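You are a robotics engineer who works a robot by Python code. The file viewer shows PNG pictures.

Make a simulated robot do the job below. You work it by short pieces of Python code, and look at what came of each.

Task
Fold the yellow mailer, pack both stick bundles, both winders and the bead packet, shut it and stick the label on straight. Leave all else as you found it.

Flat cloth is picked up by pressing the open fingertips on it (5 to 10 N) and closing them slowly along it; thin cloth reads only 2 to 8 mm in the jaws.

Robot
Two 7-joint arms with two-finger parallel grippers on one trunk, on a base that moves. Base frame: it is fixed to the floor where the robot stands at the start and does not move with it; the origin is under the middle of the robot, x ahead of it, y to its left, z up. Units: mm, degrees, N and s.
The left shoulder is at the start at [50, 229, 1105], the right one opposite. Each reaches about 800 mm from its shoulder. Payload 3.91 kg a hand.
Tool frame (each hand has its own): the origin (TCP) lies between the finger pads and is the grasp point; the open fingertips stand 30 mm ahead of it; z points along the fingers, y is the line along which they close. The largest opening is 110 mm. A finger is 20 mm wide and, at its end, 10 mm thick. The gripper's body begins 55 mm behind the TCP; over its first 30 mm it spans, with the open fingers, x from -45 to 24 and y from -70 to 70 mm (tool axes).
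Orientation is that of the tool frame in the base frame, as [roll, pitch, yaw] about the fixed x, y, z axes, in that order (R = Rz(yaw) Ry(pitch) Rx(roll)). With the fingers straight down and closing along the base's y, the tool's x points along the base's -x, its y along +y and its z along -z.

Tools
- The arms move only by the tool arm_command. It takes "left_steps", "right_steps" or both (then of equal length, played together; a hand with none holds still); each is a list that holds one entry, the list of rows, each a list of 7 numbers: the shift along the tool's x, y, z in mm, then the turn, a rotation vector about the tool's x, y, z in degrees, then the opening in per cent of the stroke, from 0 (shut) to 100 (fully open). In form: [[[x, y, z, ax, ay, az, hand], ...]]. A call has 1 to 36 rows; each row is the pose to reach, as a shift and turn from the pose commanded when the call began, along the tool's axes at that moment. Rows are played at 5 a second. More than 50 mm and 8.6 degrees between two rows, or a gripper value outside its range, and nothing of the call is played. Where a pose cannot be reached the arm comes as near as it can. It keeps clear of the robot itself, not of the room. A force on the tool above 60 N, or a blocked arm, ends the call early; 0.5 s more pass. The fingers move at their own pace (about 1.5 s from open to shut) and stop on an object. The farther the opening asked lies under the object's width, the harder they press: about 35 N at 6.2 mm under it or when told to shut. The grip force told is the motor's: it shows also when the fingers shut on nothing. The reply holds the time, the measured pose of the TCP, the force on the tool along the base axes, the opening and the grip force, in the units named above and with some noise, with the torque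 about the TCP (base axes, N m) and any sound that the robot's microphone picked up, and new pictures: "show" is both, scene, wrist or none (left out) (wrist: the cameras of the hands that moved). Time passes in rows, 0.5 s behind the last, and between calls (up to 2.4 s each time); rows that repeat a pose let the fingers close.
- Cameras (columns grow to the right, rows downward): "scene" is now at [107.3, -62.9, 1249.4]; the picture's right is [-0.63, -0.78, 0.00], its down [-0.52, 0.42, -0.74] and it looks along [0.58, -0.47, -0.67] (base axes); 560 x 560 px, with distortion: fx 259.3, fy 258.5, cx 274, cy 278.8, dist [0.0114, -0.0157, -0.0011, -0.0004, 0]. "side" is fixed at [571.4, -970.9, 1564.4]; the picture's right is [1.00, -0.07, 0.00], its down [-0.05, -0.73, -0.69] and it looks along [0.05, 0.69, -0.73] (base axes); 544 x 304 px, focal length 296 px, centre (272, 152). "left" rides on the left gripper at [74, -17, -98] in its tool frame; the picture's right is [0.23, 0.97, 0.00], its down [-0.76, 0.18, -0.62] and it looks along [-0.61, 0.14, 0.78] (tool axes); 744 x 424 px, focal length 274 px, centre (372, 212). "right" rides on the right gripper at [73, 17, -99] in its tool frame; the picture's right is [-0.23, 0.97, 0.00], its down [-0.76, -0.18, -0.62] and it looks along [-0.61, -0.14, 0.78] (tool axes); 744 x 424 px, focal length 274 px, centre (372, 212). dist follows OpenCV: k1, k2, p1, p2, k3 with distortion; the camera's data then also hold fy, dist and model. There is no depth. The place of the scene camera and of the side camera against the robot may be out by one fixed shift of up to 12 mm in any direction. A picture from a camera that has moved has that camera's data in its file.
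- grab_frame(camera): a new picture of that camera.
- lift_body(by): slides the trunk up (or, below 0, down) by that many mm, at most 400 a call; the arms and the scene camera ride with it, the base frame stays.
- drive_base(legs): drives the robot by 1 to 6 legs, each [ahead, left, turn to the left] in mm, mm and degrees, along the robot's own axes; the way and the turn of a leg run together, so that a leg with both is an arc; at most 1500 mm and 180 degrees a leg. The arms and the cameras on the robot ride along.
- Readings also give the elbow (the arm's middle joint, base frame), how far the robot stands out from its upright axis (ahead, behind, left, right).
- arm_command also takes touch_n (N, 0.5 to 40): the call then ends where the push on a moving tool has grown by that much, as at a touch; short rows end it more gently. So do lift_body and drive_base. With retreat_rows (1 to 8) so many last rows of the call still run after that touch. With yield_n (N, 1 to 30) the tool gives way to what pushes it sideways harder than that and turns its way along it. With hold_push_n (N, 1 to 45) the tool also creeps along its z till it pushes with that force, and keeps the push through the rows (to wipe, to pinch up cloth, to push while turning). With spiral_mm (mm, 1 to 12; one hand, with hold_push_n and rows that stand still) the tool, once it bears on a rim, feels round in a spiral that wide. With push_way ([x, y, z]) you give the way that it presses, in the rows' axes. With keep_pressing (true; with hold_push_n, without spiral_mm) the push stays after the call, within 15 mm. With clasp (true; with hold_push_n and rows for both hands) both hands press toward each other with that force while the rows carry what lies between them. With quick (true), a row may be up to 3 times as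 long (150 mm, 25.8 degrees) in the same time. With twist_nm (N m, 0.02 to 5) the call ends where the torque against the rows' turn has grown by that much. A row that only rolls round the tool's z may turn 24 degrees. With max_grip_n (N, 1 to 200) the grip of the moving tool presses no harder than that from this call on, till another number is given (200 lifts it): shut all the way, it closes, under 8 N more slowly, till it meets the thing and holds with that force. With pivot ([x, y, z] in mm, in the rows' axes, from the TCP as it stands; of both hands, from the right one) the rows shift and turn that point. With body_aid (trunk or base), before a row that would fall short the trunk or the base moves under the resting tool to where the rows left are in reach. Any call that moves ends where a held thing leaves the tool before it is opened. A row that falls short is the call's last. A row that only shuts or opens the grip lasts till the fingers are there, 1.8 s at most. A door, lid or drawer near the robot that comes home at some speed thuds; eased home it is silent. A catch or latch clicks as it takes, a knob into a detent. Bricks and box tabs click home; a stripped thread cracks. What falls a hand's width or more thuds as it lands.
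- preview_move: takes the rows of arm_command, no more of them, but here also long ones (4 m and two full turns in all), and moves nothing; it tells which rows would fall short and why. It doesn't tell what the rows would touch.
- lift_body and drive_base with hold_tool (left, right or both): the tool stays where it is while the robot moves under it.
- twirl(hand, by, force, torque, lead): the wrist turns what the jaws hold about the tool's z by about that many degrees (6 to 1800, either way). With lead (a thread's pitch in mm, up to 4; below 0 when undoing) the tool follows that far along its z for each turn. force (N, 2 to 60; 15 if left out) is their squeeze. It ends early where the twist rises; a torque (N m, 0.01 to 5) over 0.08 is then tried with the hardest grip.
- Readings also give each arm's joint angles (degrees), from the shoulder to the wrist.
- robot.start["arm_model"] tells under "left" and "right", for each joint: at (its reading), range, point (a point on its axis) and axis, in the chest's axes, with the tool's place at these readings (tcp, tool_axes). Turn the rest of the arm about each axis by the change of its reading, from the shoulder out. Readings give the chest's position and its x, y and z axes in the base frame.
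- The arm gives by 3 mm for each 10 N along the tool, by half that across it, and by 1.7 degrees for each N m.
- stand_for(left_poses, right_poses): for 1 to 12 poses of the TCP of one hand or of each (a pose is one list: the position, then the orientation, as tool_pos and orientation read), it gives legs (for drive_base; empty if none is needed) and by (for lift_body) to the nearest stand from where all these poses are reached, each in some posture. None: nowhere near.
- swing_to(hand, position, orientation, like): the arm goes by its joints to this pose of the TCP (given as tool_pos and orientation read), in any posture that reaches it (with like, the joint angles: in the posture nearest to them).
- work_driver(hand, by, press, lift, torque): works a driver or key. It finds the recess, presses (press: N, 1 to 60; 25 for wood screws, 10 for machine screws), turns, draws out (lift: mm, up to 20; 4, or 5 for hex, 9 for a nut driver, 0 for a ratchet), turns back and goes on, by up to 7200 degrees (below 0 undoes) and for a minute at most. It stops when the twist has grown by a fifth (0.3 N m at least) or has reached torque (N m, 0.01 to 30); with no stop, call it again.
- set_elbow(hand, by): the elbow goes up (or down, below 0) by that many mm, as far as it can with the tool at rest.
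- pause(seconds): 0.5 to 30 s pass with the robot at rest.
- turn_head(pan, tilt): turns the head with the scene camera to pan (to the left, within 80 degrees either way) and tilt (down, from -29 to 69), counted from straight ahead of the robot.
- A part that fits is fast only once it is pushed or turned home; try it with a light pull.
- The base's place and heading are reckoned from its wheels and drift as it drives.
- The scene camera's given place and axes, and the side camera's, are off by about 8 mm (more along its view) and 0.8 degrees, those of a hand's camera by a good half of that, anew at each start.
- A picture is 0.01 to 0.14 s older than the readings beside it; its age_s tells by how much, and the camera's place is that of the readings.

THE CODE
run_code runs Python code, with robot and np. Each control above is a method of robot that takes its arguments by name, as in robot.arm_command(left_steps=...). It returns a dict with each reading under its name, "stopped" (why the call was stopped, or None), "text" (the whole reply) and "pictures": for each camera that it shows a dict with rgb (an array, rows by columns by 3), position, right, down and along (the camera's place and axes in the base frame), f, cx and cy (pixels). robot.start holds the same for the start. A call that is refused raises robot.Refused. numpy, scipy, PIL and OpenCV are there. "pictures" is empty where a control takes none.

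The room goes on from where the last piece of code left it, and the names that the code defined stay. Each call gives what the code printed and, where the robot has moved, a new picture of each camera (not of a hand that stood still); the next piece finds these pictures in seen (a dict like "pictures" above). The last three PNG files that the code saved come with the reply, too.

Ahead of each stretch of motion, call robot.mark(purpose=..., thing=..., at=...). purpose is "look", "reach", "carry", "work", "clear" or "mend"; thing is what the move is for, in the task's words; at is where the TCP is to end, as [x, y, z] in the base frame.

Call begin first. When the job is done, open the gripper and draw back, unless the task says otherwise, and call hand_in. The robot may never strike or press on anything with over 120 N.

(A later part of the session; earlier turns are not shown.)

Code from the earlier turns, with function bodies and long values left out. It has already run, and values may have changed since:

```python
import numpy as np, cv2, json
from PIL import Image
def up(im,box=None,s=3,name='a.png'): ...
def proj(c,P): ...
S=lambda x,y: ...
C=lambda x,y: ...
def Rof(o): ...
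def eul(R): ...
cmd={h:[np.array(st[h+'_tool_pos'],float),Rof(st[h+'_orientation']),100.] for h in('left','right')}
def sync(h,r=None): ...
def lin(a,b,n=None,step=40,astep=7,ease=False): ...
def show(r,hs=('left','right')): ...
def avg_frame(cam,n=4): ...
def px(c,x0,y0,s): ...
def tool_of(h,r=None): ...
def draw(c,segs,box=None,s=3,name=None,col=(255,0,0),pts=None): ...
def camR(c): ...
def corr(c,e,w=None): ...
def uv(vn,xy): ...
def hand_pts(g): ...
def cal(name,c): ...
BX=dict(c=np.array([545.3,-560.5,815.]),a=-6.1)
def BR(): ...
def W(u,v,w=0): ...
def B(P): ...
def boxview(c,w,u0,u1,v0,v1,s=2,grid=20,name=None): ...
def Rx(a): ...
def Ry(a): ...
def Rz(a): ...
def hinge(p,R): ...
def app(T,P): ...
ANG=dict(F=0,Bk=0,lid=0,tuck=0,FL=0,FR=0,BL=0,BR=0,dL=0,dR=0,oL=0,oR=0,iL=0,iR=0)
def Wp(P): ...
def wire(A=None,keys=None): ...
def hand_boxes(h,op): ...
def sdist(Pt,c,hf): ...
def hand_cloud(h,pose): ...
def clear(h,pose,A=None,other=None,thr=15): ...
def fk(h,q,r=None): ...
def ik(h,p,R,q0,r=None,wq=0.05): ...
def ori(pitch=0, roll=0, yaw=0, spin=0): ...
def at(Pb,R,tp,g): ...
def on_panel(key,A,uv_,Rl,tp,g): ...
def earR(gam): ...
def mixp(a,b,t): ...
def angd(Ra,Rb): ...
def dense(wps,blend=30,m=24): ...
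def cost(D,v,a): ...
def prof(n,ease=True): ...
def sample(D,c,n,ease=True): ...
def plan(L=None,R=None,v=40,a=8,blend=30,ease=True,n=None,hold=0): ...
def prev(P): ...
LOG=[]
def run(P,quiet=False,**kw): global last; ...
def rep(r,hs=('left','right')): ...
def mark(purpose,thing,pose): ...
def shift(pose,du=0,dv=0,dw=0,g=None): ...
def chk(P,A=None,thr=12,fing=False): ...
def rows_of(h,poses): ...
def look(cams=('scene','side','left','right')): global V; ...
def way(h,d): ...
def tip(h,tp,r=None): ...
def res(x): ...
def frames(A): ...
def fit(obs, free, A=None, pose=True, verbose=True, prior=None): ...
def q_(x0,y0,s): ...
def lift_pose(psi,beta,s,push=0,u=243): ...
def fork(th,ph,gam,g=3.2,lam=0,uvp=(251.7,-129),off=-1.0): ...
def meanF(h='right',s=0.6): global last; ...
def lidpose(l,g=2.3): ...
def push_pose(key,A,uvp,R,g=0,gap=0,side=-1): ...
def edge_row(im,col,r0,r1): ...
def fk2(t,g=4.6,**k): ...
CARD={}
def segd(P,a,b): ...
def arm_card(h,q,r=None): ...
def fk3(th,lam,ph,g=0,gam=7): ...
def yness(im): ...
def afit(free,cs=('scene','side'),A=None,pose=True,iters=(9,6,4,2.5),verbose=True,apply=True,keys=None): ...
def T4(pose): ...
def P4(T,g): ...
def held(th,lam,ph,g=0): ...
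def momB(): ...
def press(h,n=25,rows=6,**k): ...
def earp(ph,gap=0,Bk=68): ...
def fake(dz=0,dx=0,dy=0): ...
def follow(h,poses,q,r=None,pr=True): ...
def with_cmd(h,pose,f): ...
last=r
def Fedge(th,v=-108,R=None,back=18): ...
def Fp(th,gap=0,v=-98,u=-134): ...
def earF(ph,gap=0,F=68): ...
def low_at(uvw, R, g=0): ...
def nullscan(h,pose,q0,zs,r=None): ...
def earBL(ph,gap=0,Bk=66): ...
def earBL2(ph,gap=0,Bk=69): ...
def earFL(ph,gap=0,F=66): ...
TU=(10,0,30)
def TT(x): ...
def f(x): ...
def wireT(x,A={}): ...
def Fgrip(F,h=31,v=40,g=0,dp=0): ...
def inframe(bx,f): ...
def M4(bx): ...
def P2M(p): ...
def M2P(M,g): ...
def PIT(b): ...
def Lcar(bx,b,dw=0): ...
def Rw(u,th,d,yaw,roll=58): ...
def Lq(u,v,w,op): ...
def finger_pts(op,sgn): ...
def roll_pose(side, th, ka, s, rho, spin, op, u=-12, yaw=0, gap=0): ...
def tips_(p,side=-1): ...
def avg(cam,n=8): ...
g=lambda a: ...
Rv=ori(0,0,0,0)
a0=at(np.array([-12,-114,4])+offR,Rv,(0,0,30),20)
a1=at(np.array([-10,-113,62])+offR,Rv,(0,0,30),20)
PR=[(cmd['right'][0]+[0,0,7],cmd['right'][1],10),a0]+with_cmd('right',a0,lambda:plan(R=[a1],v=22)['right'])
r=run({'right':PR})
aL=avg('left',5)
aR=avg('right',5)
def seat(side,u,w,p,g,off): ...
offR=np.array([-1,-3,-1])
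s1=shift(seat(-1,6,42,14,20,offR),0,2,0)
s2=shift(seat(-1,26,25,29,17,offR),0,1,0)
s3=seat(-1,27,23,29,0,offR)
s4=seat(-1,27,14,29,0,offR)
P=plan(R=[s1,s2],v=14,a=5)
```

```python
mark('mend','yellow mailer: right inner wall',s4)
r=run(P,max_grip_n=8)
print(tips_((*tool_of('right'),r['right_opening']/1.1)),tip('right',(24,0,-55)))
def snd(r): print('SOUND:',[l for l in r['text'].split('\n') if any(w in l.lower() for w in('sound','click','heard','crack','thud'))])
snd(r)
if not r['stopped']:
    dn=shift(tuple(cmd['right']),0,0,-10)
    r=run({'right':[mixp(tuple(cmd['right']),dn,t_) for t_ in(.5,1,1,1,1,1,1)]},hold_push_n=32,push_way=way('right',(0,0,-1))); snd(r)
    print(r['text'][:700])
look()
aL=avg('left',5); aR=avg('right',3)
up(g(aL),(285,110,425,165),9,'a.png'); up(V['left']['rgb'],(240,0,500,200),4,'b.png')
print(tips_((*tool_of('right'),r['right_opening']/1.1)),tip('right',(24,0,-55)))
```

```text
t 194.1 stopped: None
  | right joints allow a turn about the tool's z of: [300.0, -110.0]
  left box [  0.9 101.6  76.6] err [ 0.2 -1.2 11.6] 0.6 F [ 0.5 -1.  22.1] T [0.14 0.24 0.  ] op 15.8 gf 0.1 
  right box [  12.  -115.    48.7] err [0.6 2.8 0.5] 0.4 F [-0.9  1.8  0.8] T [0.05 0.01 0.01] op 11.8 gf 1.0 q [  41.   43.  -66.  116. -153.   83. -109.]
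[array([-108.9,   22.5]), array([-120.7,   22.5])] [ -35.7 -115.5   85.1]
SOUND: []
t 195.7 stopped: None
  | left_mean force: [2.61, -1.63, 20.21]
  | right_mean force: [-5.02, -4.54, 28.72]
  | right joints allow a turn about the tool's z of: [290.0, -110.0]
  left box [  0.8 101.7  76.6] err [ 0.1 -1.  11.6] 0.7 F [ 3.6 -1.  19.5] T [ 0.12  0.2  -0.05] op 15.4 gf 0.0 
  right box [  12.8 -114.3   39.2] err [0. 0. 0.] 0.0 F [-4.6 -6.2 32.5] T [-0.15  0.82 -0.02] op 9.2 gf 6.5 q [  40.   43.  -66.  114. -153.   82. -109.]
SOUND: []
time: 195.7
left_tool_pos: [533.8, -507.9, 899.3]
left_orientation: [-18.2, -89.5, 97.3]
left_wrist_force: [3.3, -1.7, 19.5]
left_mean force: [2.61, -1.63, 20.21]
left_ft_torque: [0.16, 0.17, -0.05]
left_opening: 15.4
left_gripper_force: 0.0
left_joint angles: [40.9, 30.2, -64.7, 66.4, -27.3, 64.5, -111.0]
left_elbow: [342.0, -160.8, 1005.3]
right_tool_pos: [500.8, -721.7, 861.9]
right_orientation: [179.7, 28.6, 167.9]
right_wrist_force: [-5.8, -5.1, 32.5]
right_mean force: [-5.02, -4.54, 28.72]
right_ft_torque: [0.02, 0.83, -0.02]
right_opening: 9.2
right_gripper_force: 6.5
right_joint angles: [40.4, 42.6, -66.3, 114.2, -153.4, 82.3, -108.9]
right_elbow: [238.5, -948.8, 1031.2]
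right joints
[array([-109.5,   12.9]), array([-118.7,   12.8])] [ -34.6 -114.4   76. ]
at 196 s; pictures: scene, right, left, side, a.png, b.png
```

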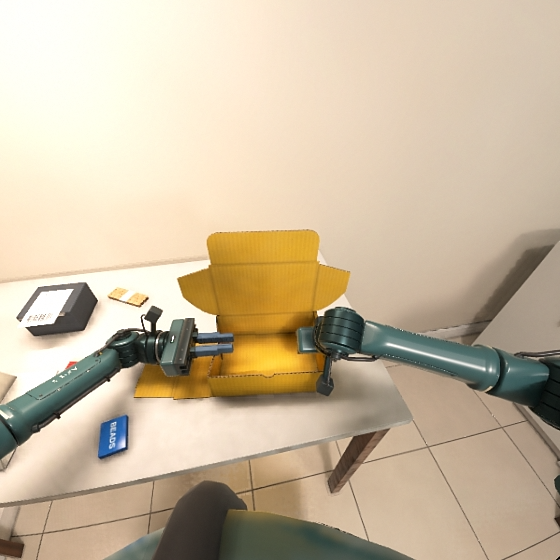

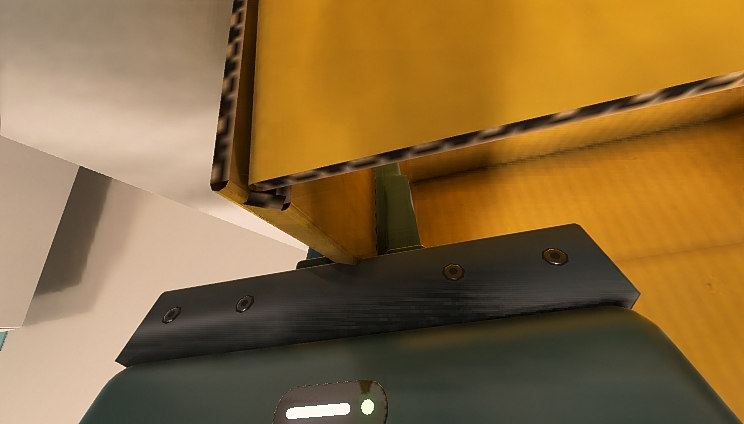

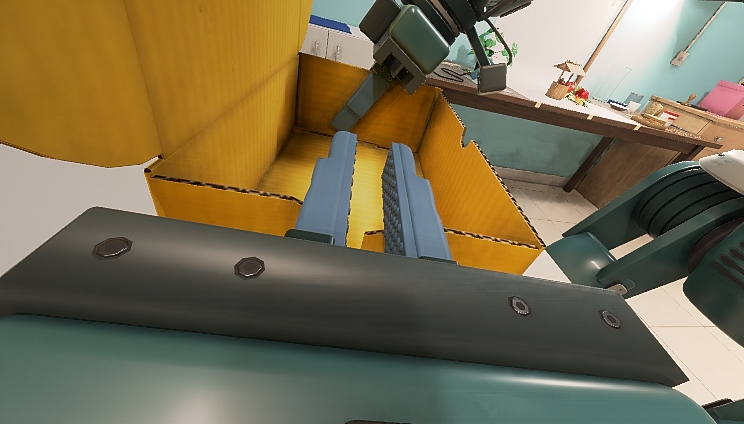

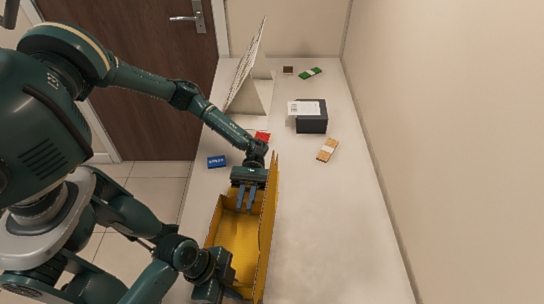

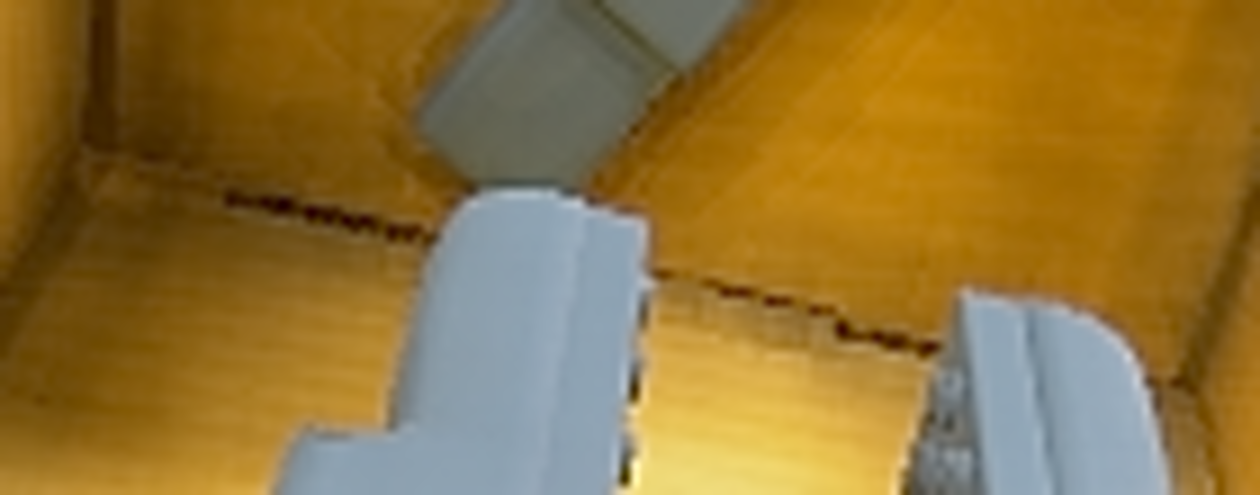

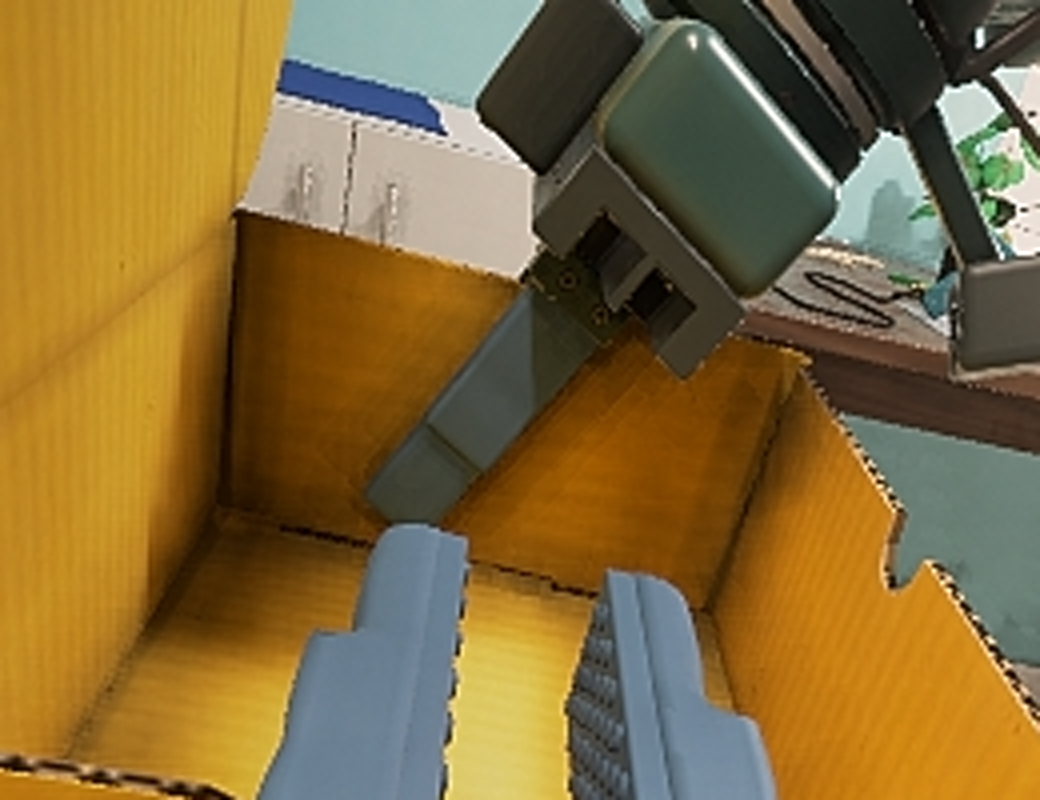

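```python
aR=avg('right',8); c=dict(V['right']); c['rgb']=g(aR)
up(g(aR),(190,150,330,260),9,'a.png')
def planeview(c,u,v0,v1,w0,w1,s=30,grid=2,name=None):
    vs=np.arange(v1,v0,-1/s); ws=np.arange(w1,w0,-1/s); Ww,Vv=np.meshgrid(ws,vs,indexing='ij')
    P=BX['c']+np.stack([np.full(Vv.size,u),Vv.ravel(),Ww.ravel()],1)@BR().T
    q=proj(c,P).astype(np.float32)
    im=np.ascontiguousarray(cv2.remap(c['rgb'],q[:,0].reshape(Vv.shape),q[:,1].reshape(Vv.shape),cv2.INTER_CUBIC)); ov=im.copy()
    for w in np.arange(np.ceil(w0/grid)*grid,w1,grid): y=int((w1-w)*s); cv2.line(ov,(0,y),(im.shape[1],y),(0,0,255),1)
    for v in np.arange(np.ceil(v0/grid)*grid,v1,grid): x_=int((v1-v)*s); cv2.line(ov,(x_,0),(x_,im.shape[0]),(0,0,255),1)
    im=cv2.addWeighted(im,.8,ov,.2,0)
    for w in np.arange(np.ceil(w0/grid)*grid,w1,grid): cv2.putText(im,str(int(w)),(2,int((w1-w)*s)+4),0,0.45,(0,0,200),1)
    for v in np.arange(np.ceil(v0/grid)*grid,v1,grid): cv2.putText(im,str(int(v)),(int((v1-v)*s)-14,12),0,0.4,(0,0,200),1)
    if name: Image.fromarray(im).save(name)
    return im
print(B(c['position']).round(1))
planeview(c,-72.7,-128,-96,60,86,name='b.png'); planeview(c,-76.7,-128,-96,60,86,name='c.png')
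```

```text
[-99.3 -96.5  96.3]
at 196 s; pictures: a.png, b.png, c.png
```

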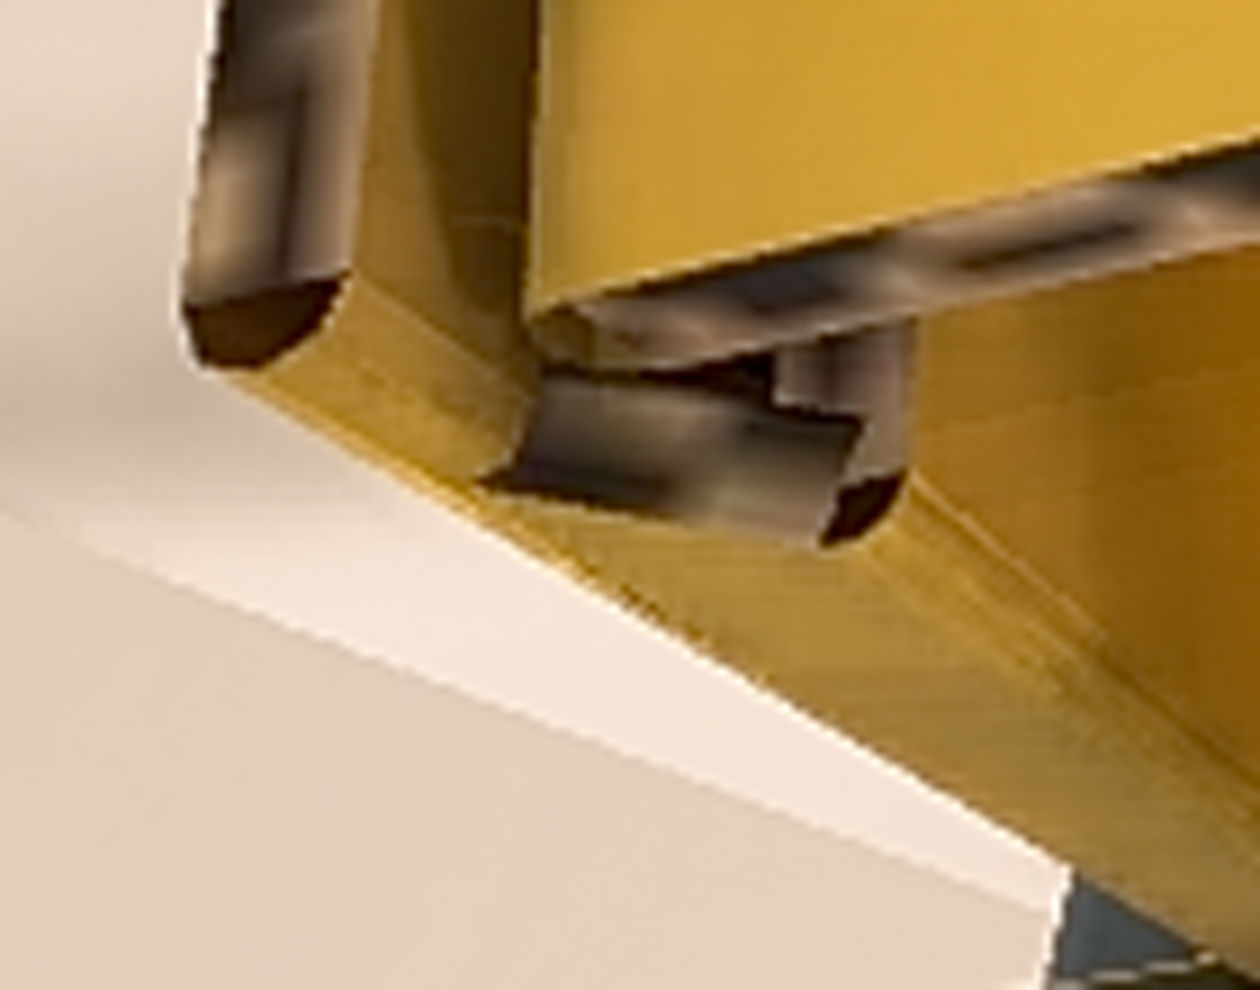

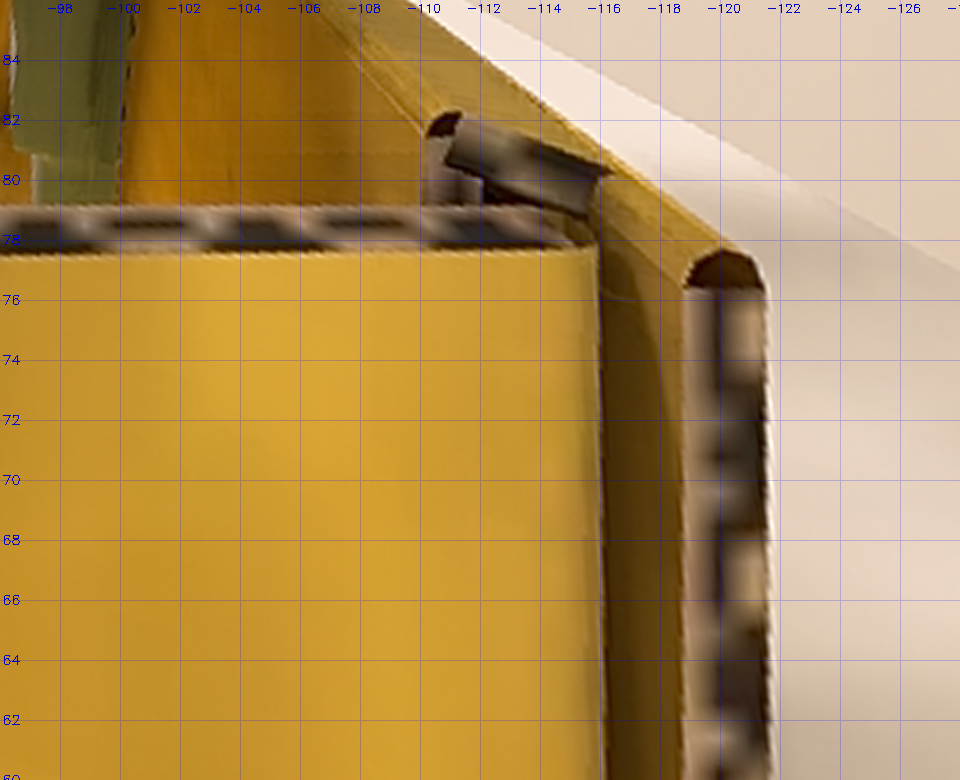

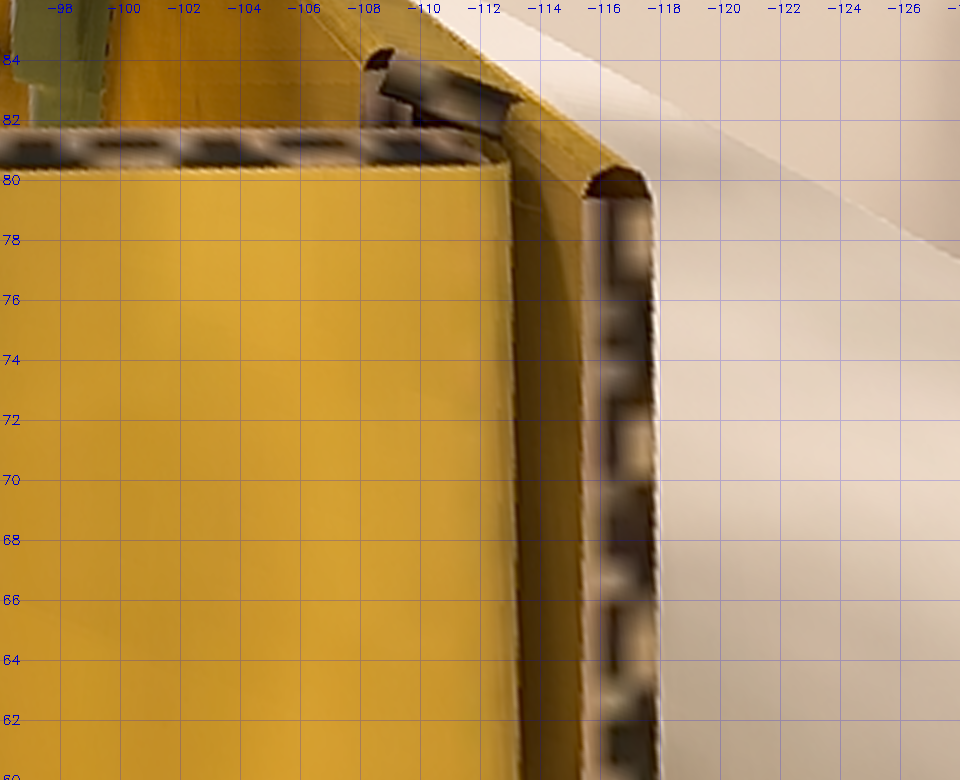

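```python
rr=robot.grab_frame(camera='right'); print(rr['text'][:900]); print([k for k in rr])
```

```text
taken
['stopped', 'text', 'taken', 'pictures']
at 196 s; pictures: none, as the robot has not moved
```

```python
meanF('right',0.5); print(tip('right',(24,0,-55)),last['right_opening'],last['right_gripper_force'])
```

```text
mean F [-4.57 -6.28 32.2 ] T [-0.07  0.83 -0.05] op 9.2 6.6
[ -34.7 -114.4   75.9] 9.2 6.6
at 196 s; pictures: scene, side
```

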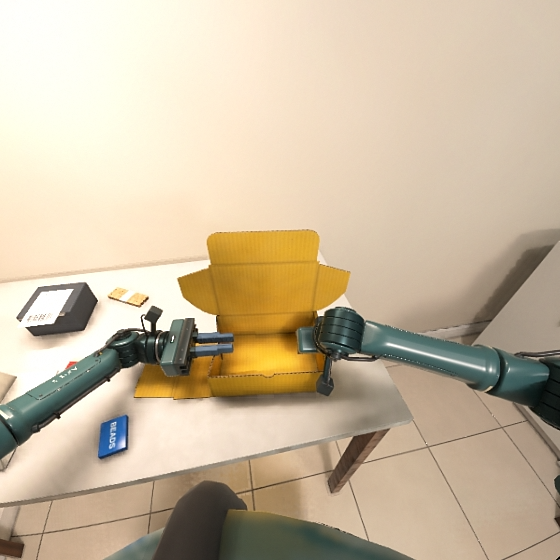

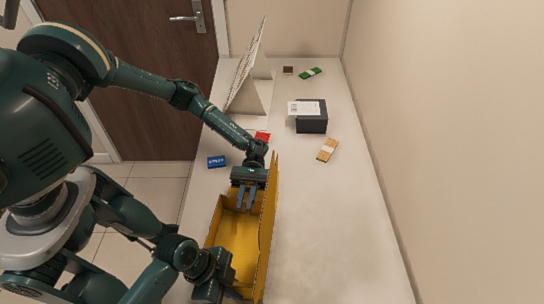

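```python
cmd['right'][0]=cmd['right'][0]+BR()@np.array([2.2,3.0,-15.5])
c2=shift(tuple(cmd['right']),-2,-4,0)
mark('work','yellow mailer: right inner wall',(tool_of('right')[0],))
r=run({'right':[c2]*4},max_grip_n=200); snd(r); print(r['text'][:600])
look(); aL=avg('left',5); aR=avg('right',3)
up(g(aL),(285,110,425,165),9,'a.png'); up(g(aR),(190,150,330,260),7,'b.png')
print(tips_((*tool_of('right'),r['right_opening']/1.1)),tip('right',(24,0,-55)))
```

```text
t 197.1 stopped: None
  | left_mean force: [2.11, -2.18, 20.25]
  | right_mean force: [0.19, 0.43, 30.95]
  | right joints allow a turn about the tool's z of: [290.0, -110.0]
  left box [  0.9 101.9  76.6] err [ 0.1 -0.9 11.6] 0.7 F [ 2.4 -0.6 20.9] T [ 0.11  0.18 -0.01] op 15.4 gf 0.0 
  right box [  12.7 -114.4   39. ] err [-0.3  0.9 15.3] 0.1 F [ 0.2  1.  30.7] T [-0.28  1.05 -0.1 ] op 8.7 gf 35.4 q [  40.   43.  -66.  114. -153.   82. -109.]
SOUND: []
time: 197.1
left_tool_pos: [533.9, -507.8, 899.3]
left_orientation: [-12.7, -89.4, 91.6]
left_wrist_force: [2.2, -1.1, 20.9]
left_mean force: [2.11, -2.18, 20.25]
left_ft_torque: [0.14, 0.15, -0.01]
left_opening: 15.4
left_gripper_force: 0.0
left_joint angles: [40.9, 30.2, -64.7, 66.5, -27.3, 64.4, -110.9]
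left_elbow: [342.0, -160.8, 1005.3]
right_tool_pos: [500.7, -721.8, 861.7]
right_orientation: [179.7, 28.6, 167.8]
right_wrist_force: [0.4, 0.9, 30.7]
right_mean force: [0.19, 0.43, 30.95]
right_ft_torque: [-0.06, 1.09, -0.1]
right_opening: 8.7
right_gripper_force: 35.4
right_joint angles: [
[array([-109.9,   12.7]), array([-118.6,   12.6])] [ -34.7 -114.5   75.8]
at 197 s; pictures: scene, left, side, a.png, b.png
```

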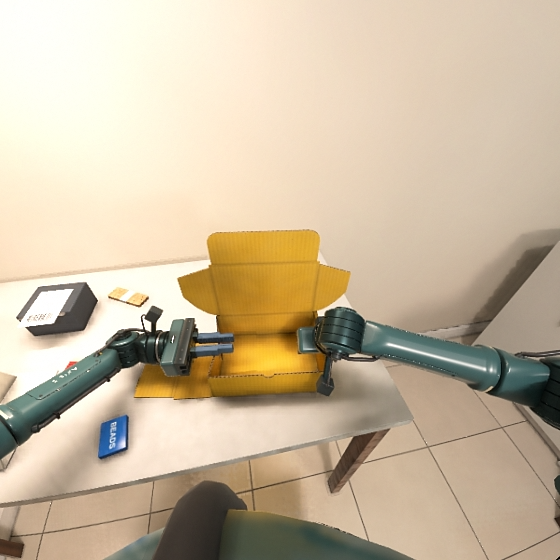

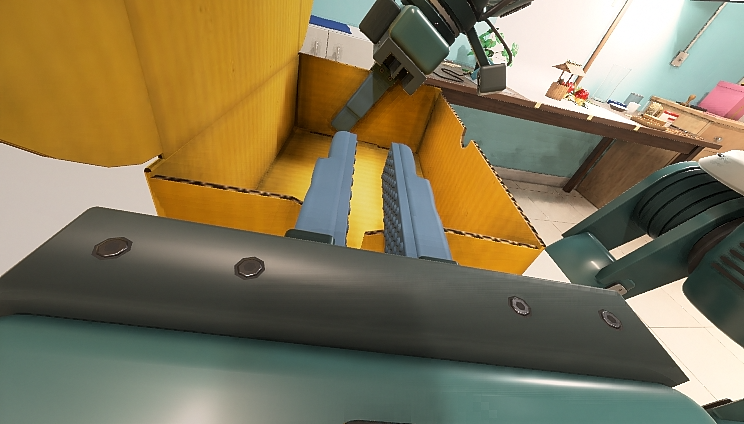

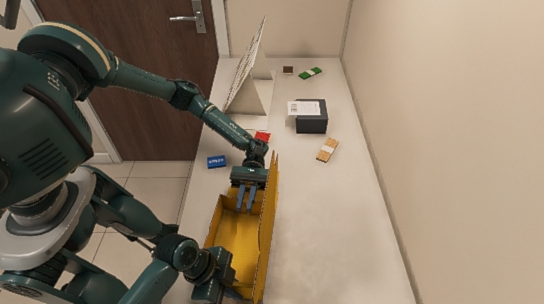

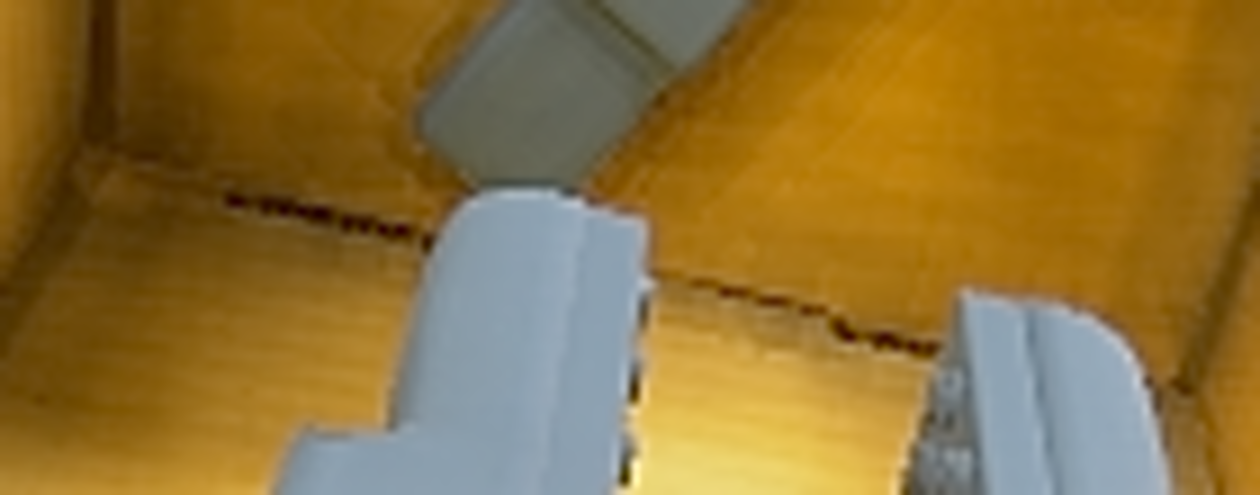

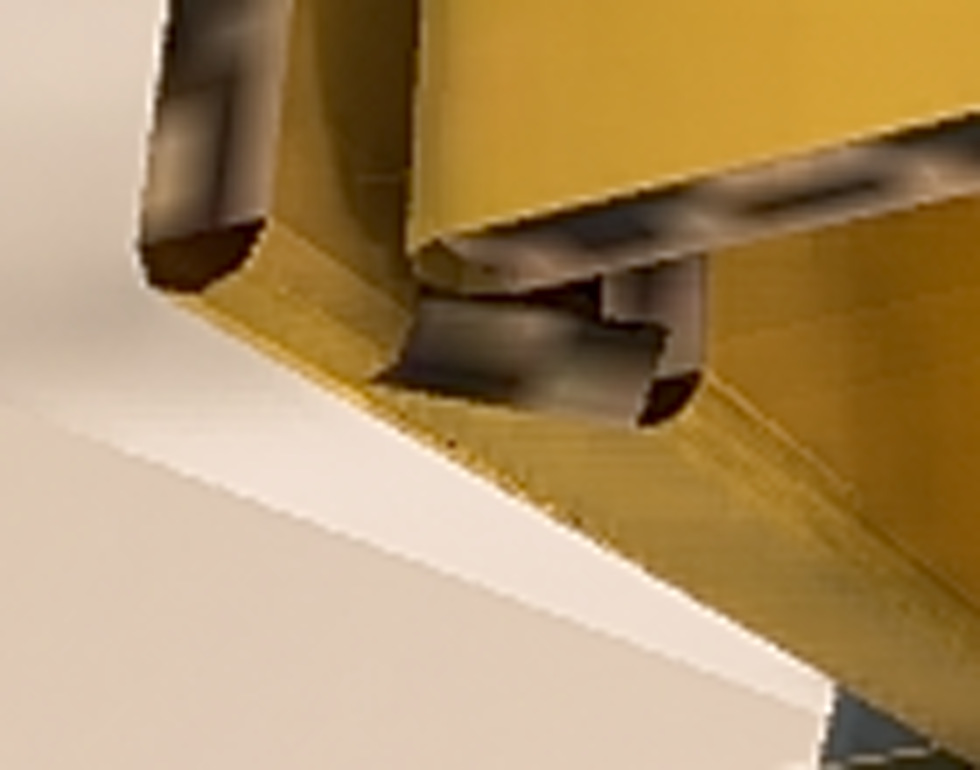

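```python
c3=shift(tuple(cmd['right']),0,0,-7)
r=run({'right':[tuple(cmd['right']),mixp(tuple(cmd['right']),c3,.35),mixp(tuple(cmd['right']),c3,.7),c3,c3,c3]},max_grip_n=3); snd(r); print(r['text'][:900])
look(); aL=avg('left',5); aR=avg('right',3)
up(g(aL),(285,110,425,165),9,'a.png'); up(g(aR),(190,150,330,260),7,'b.png')
print(tips_((*tool_of('right'),r['right_opening']/1.1)),tip('right',(24,0,-55)))
```

```text
t 198.4 stopped: None
  | left_mean force: [2.99, -2.33, 19.35]
  | right_mean force: [-0.1, 0.8, 39.87]
  | right joints allow a turn about the tool's z of: [290.0, -110.0]
  left box [  0.9 100.2  75.4] err [ 0.2 -2.5 10.4] 0.6 F [ 4.1 -1.2 20.1] T [0.13 0.22 0.  ] op 15.4 gf 0.2 
  right box [  13.2 -114.5   37.7] err [ 0.2  0.8 21. ] 0.7 F [-0.4  1.3 40.3] T [-0.19  1.46 -0.1 ] op 9.6 gf 3.9 q [  40.   43.  -66.  114. -153.   82. -109.]
SOUND: []
time: 198.4
left_tool_pos: [533.6, -509.4, 898.1]
left_orientation: [-18.3, -89.4, 97.1]
left_wrist_force: [3.8, -2.0, 20.1]
left_mean force: [2.99, -2.33, 19.35]
left_ft_torque: [0.17, 0.19, 0.0]
left_opening: 15.4
left_gripper_force: 0.2
left_joint angles: [40.9, 30.2, -64.7, 66.4, -27.3, 64.4, -111.0]
left_elbow: [342.0, -160.8, 1005.3]
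right_tool_pos: [501.1, -722.0, 860.4]
right_orientation: [179.4, 27.9, 167.8]
right_wrist_force: [-0.1, 1.4, 40.3]
right_mean force: [-0.1, 0.8, 39.87]
right_ft_torque: [0.12, 1.47, -0.1]
right_opening: 9.6
right_gripper_force: 3.9
right_joint angles: [40.3, 42.7, -66.2, 113.9, -152.6, 81.9, -109.0]
right_elbow: [238.5, -950.4, 1029.7]
right joints allow a turn about the tool's z of: [290.0, -110.0]
trunk travel left (down, up): [-428.0, 75.0]
robot x, y, heading: [75.1, -506.5, -5.5]
stands out: [527.0, 295.0, 442.0, 493.0]
chest position: [67.5, -50
[array([-109.4,   11.2]), array([-119. ,   11.1])] [ -33.8 -114.9   75.1]
at 198 s; pictures: scene, left, side, a.png, b.png
```

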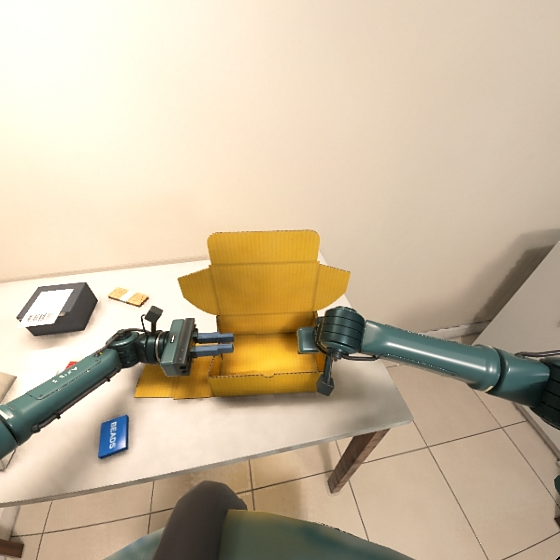

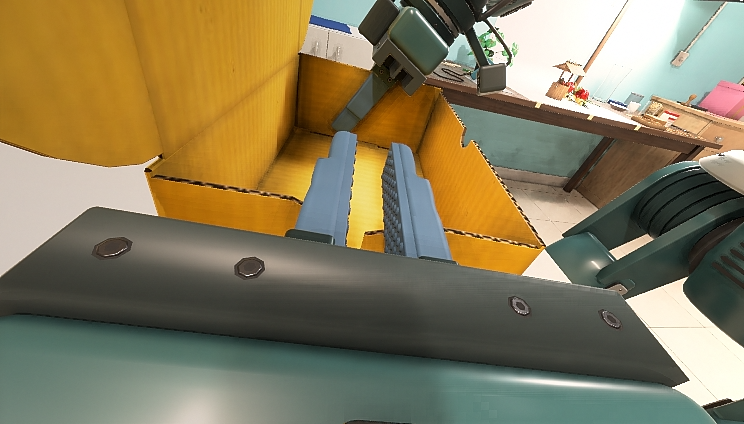

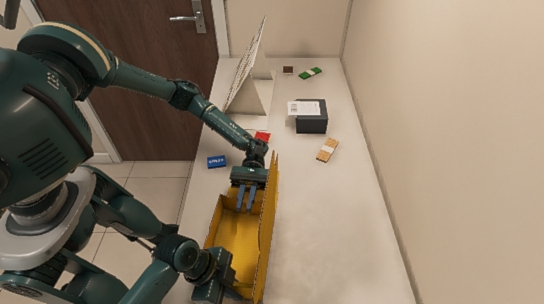

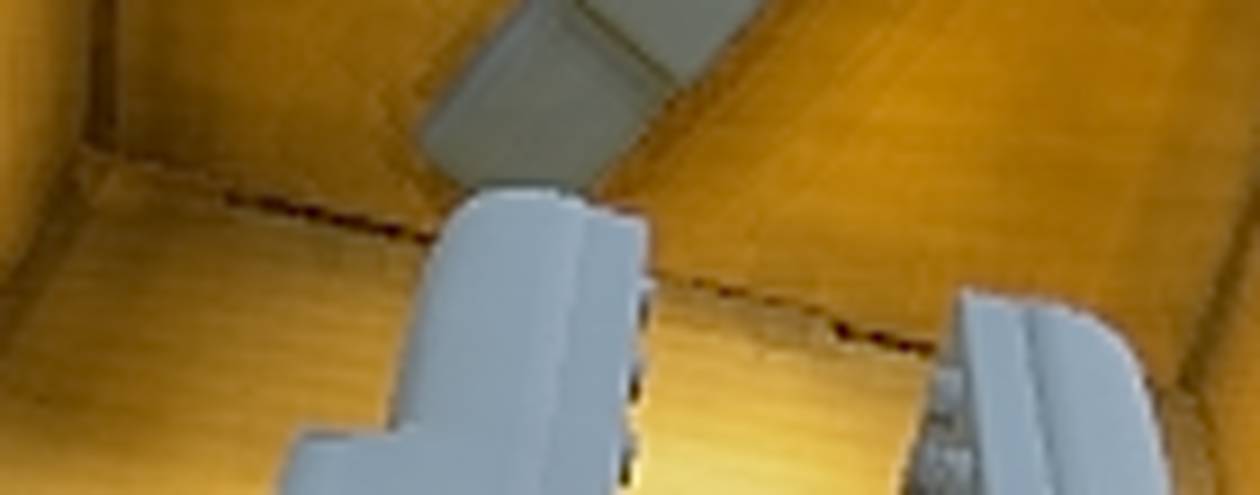

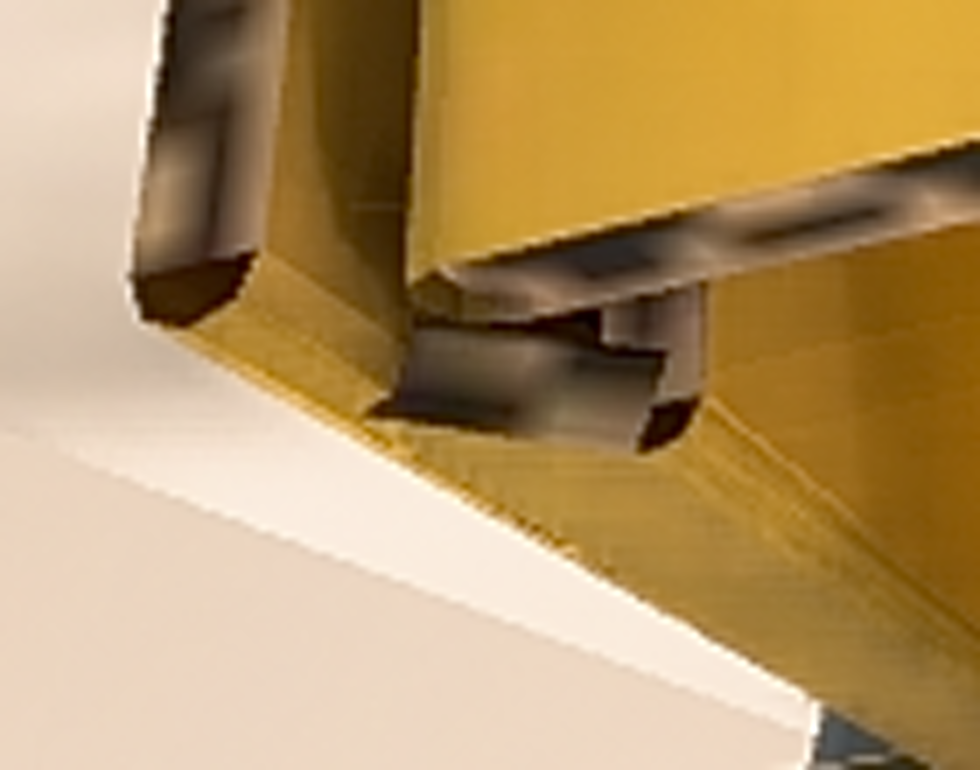

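```python
Rc=tuple(cmd['right']); Lc=tuple(cmd['left'])
Rup=shift(Rc,0,0,20.5); Rdn=shift(Rc,0,0,3)
Lup=shift(Lc,0,4,27,g=24)
PR=[mixp(Rc,Rup,.5),Rup,Rup,Rup,Rup]+[mixp(Rup,Rdn,t_) for t_ in(.25,.5,.75,1,1)]
PL=[Lc,mixp(Lc,Lup,.25),mixp(Lc,Lup,.55),mixp(Lc,Lup,.85),Lup]+[Lup]*5
mark('mend','yellow mailer: right inner wall',(tool_of('right')[0],))
r=run({'left':PL,'right':PR}); snd(r); print(r['text'][:1000])
look(); aL=avg('left',5); aR=avg('right',3)
up(g(aL),(260,90,460,200),6,'a.png'); up(g(aR),(190,150,330,260),7,'b.png')
print(tips_((*tool_of('right'),r['right_opening']/1.1)),tip('right',(24,0,-55)))
```

```text
t 201.1 stopped: None
  | left joints allow a turn about the tool's z of: [70.0, -320.0]
  | right joints allow a turn about the tool's z of: [290.0, -110.0]
  | heard: click, click
  left box [ -1.  108.2  92.1] err [-1.7  1.5  0.1] 0.2 F [ 0.2 -0.2  0.1] T [ 0.01  0.03 -0.03] op 26.4 gf 0.1 q [  41.   33.  -64.   71.  -28.   63. -108.]
  right box [  11.6 -118.5   37.4] err [-1.4 -3.3 17.7] 0.8 F [-2.6 -3.  35.6] T [-0.13  1.31 -0.17] op 9.6 gf 4.3 q [  40.   43.  -66.  114. -153.   82. -109.]
SOUND: ['heard: click, click']
time: 201.1
left_tool_pos: [533.4, -501.2, 914.8]
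left_orientation: [53.5, -90.0, 25.3]
left_wrist_force: [0.2, -0.2, 0.1]
left_ft_torque: [0.02, 0.03, -0.03]
left_opening: 26.4
left_gripper_force: 0.1
left_joint angles: [41.4, 32.9, -64.2, 70.7, -27.7, 63.1, -108.2]
left_elbow: [338.8, -148.3, 1010.4]
right_tool_pos: [498.7, -725.6, 860.1]
right_orientation: [179.7, 27.9, 167.6]
right_wrist_force: [-3.2, -2.4, 35.6]
right_ft_torque: [0.14, 1.31, -0.17]
right_opening: 9.6
right_gripper_force: 4.3
right_joint angles: [40.4, 43.2, -66.4, 114.3, -152.6, 81.9, -108.7]
right_elbow: [238.5, -951.4, 1029.4]
left joints allow a turn about the tool's z of: [70.0, -320.0]
right joints allow a turn about the tool's z of: [290.0, -110.0]
trunk travel left (down, up): [-428.0, 75.0]
robot x, y, heading: [75.1, -506.5, -5.5]
stands out: [526.0, 295.0, 455.0, 495.0]
chest position: [66.3, -506.6, 1206.7]
chest axes: [[0.9955, -0.0952, 0.0027], [0.0952, 0.9955, -0.0008], [-0.0027, 0.0011, 1.0]]
head p
[array([-113.7,   10.9]), array([-123.3,   10.9])] [ -35.4 -118.4   74.8]
at 201 s; pictures: scene, left, side, a.png, b.png
```

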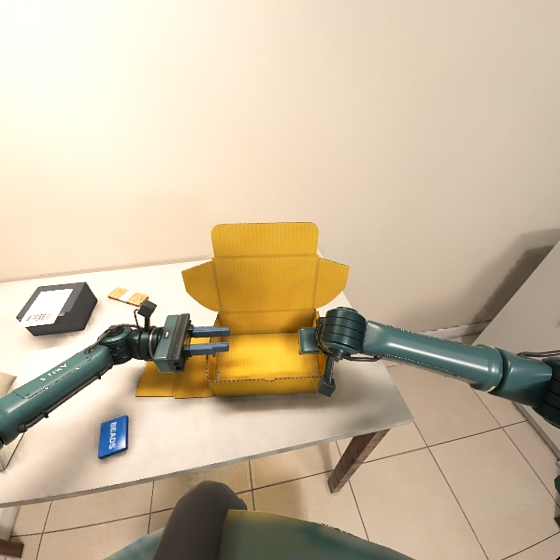

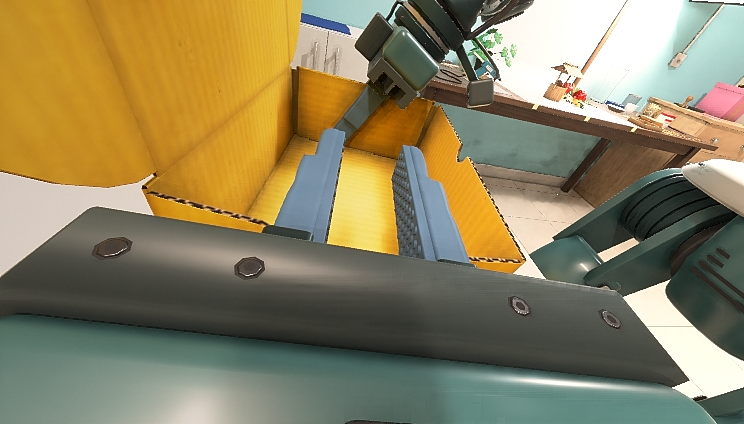

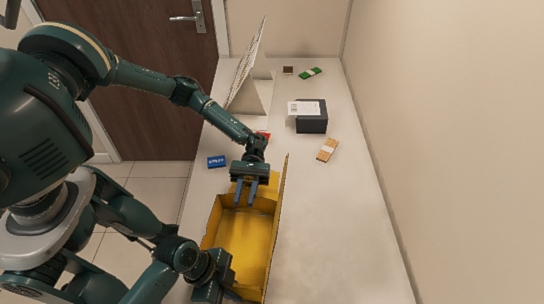

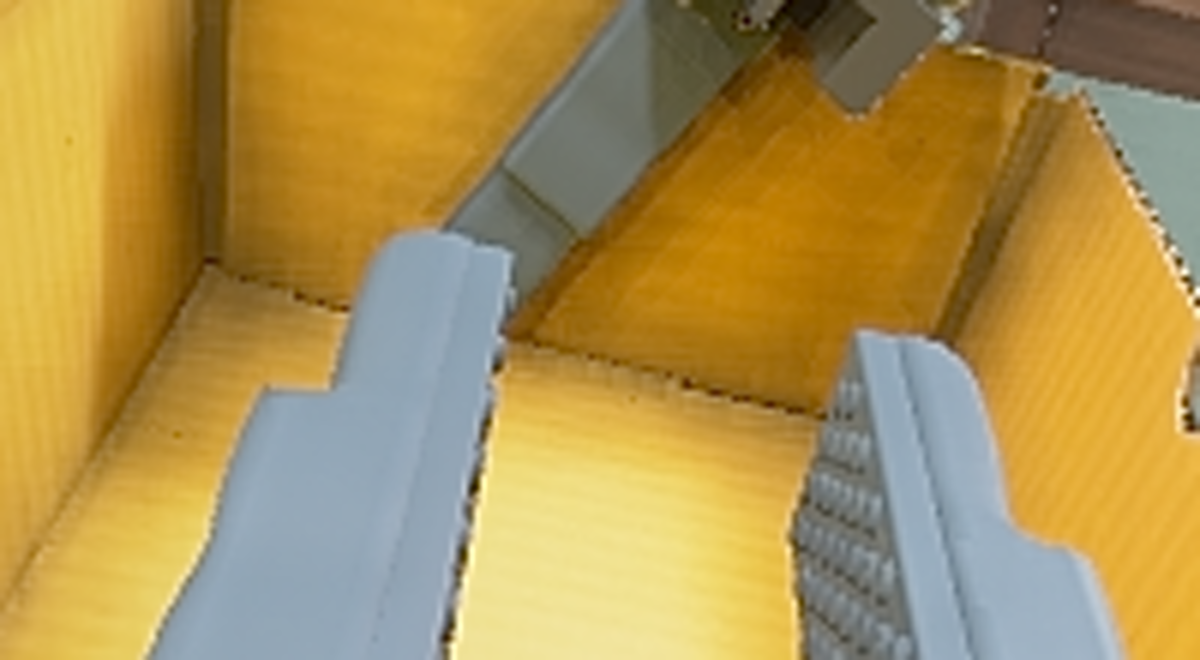

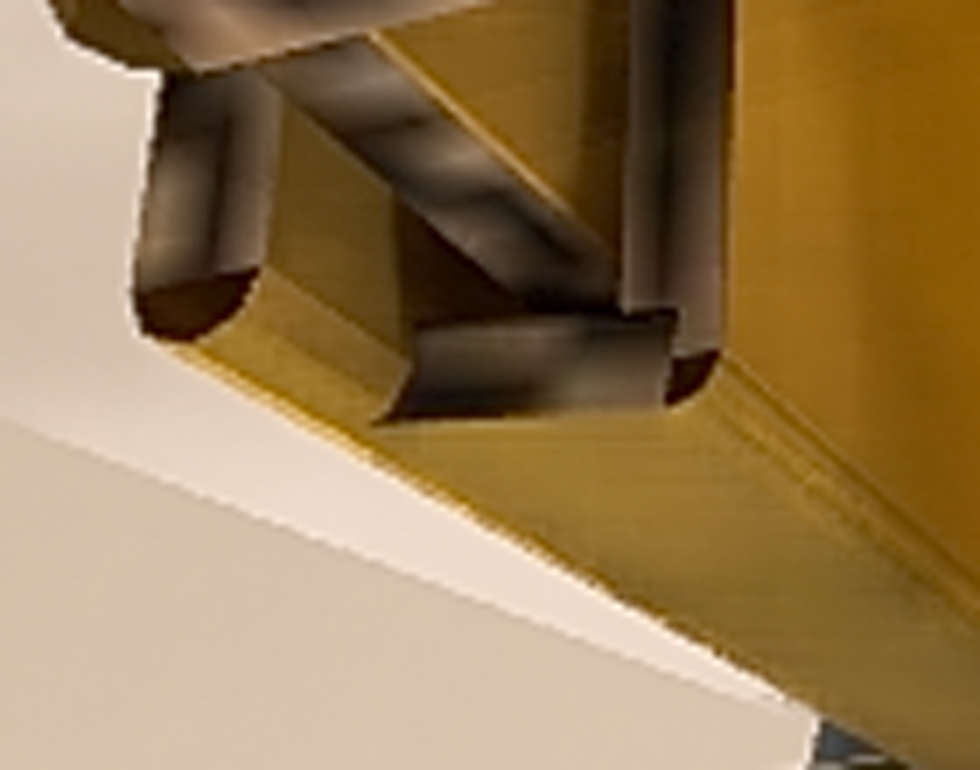

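```python
ANG.update(oR=90,iR=180,FR=90,BR=90,F=85,Bk=85,FL=82,BL=82)
afit(['Bk','lid'],keys=['base','oL','iL','lid','tuck','dL','dR'],iters=(8,6,4,2.5))
draw(V['scene'],wire(),(120,180,460,460),3.5,'a.png'); draw(V['side'],wire(),(150,110,380,304),4.5,'b.png')
print(BX,tip('right',(0,0,30)),B((427,-299,822)).round(),[B(CARD[k][0]).round() for k in('BR','TR')])
Rle=ori(0,-52,45,90)
wl=[at((-12,120,135),ori(0,-78,8,90),(0,0,30),12),at((-100,190,112),ori(0,-58,36,90),(0,0,30),0),at((-112,208,70),Rle,TU,0),at((-104,205,28),Rle,TU,0)]
PL=plan(L=wl,v=28,a=7,blend=25)['left']; n=len(PL)
pR,RR=tool_of('right'); Rrel=(cmd['right'][0]+np.array([0,0,17.7]),cmd['right'][1],0); Rli=shift(Rrel,0,0,45)
k1=n-6
PR=[tuple(cmd['right'])]+[mixp(tuple(cmd['right']),Rrel,min(1,(i+1)/3)) for i in range(k1-1)]+with_cmd('right',Rrel,lambda:plan(R=[Rli],n=6)['right'])
P={'left':PL,'right':PR}; prev(P)
c0=BX['c'].copy()
for i,(l,r_) in enumerate(zip(PL,PR)):
    dz=max(0,r_[0][2]-Rrel[0][2]); BX['c']=c0+[0,0,dz]; c=[x for x in clear('left',l,{},r_,14) if 'table' not in x]; BX['c']=c0
    print(i,B(l[0]+l[1]@TU).round(),round(dz),c,round(min(cl[:,2].min() for k,cl in hand_cloud('left',l).items() if k[0] not in 'fg')-822.7))
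o=follow('left',PL,np.array(last['left_joint angles']),pr=False); print([min(arm_card('left',q)) for q,e in o],o[-1][0].round())
```

```text
shift [-0.3 -1.7] turn -0.38 {'Bk': 83.1, 'lid': 0.5} n 246 med 0.32
{'c': array([ 511.31, -608.92,  822.7 ]), 'a': np.float64(-12.336452420395949)} [  26.6 -116.5   10.9] [-149.  285.   -1.] [array([-191.,  463.,   -0.]), array([-44., 466., 260.])]
13 rows: every row is in reach
0 [ -1.  85. 109.] 0 [] 53
1 [ -5.  97. 122.] 0 [] 76
2 [-11. 113. 138.] 0 [] 99
3 [-24. 128. 141.] 0 [] 109
4 [-40. 140. 136.] 0 [] 110
5 [-56. 153. 132.] 0 [] 112
6 [-73. 166. 127.] 0 [] 115
7 [-89. 179. 122.] 4 [] 117
8 [-101.  192.  104.] 13 [] 106
9 [-108.  203.   80.] 24 [] 86
10 [-109.  207.   54.] 34 [] 62
11 [-105.  206.   36.] 42 [] 45
12 [-104.  205.   28.] 45 [] 37
[104, 97, 94, 100, 113, 128, 147, 167, 181, 184, 180, 174, 172] [  26.   72.  -71.  124. -148.   16.   20.]
at 201 s; pictures: scene, side, a.png, b.png
```

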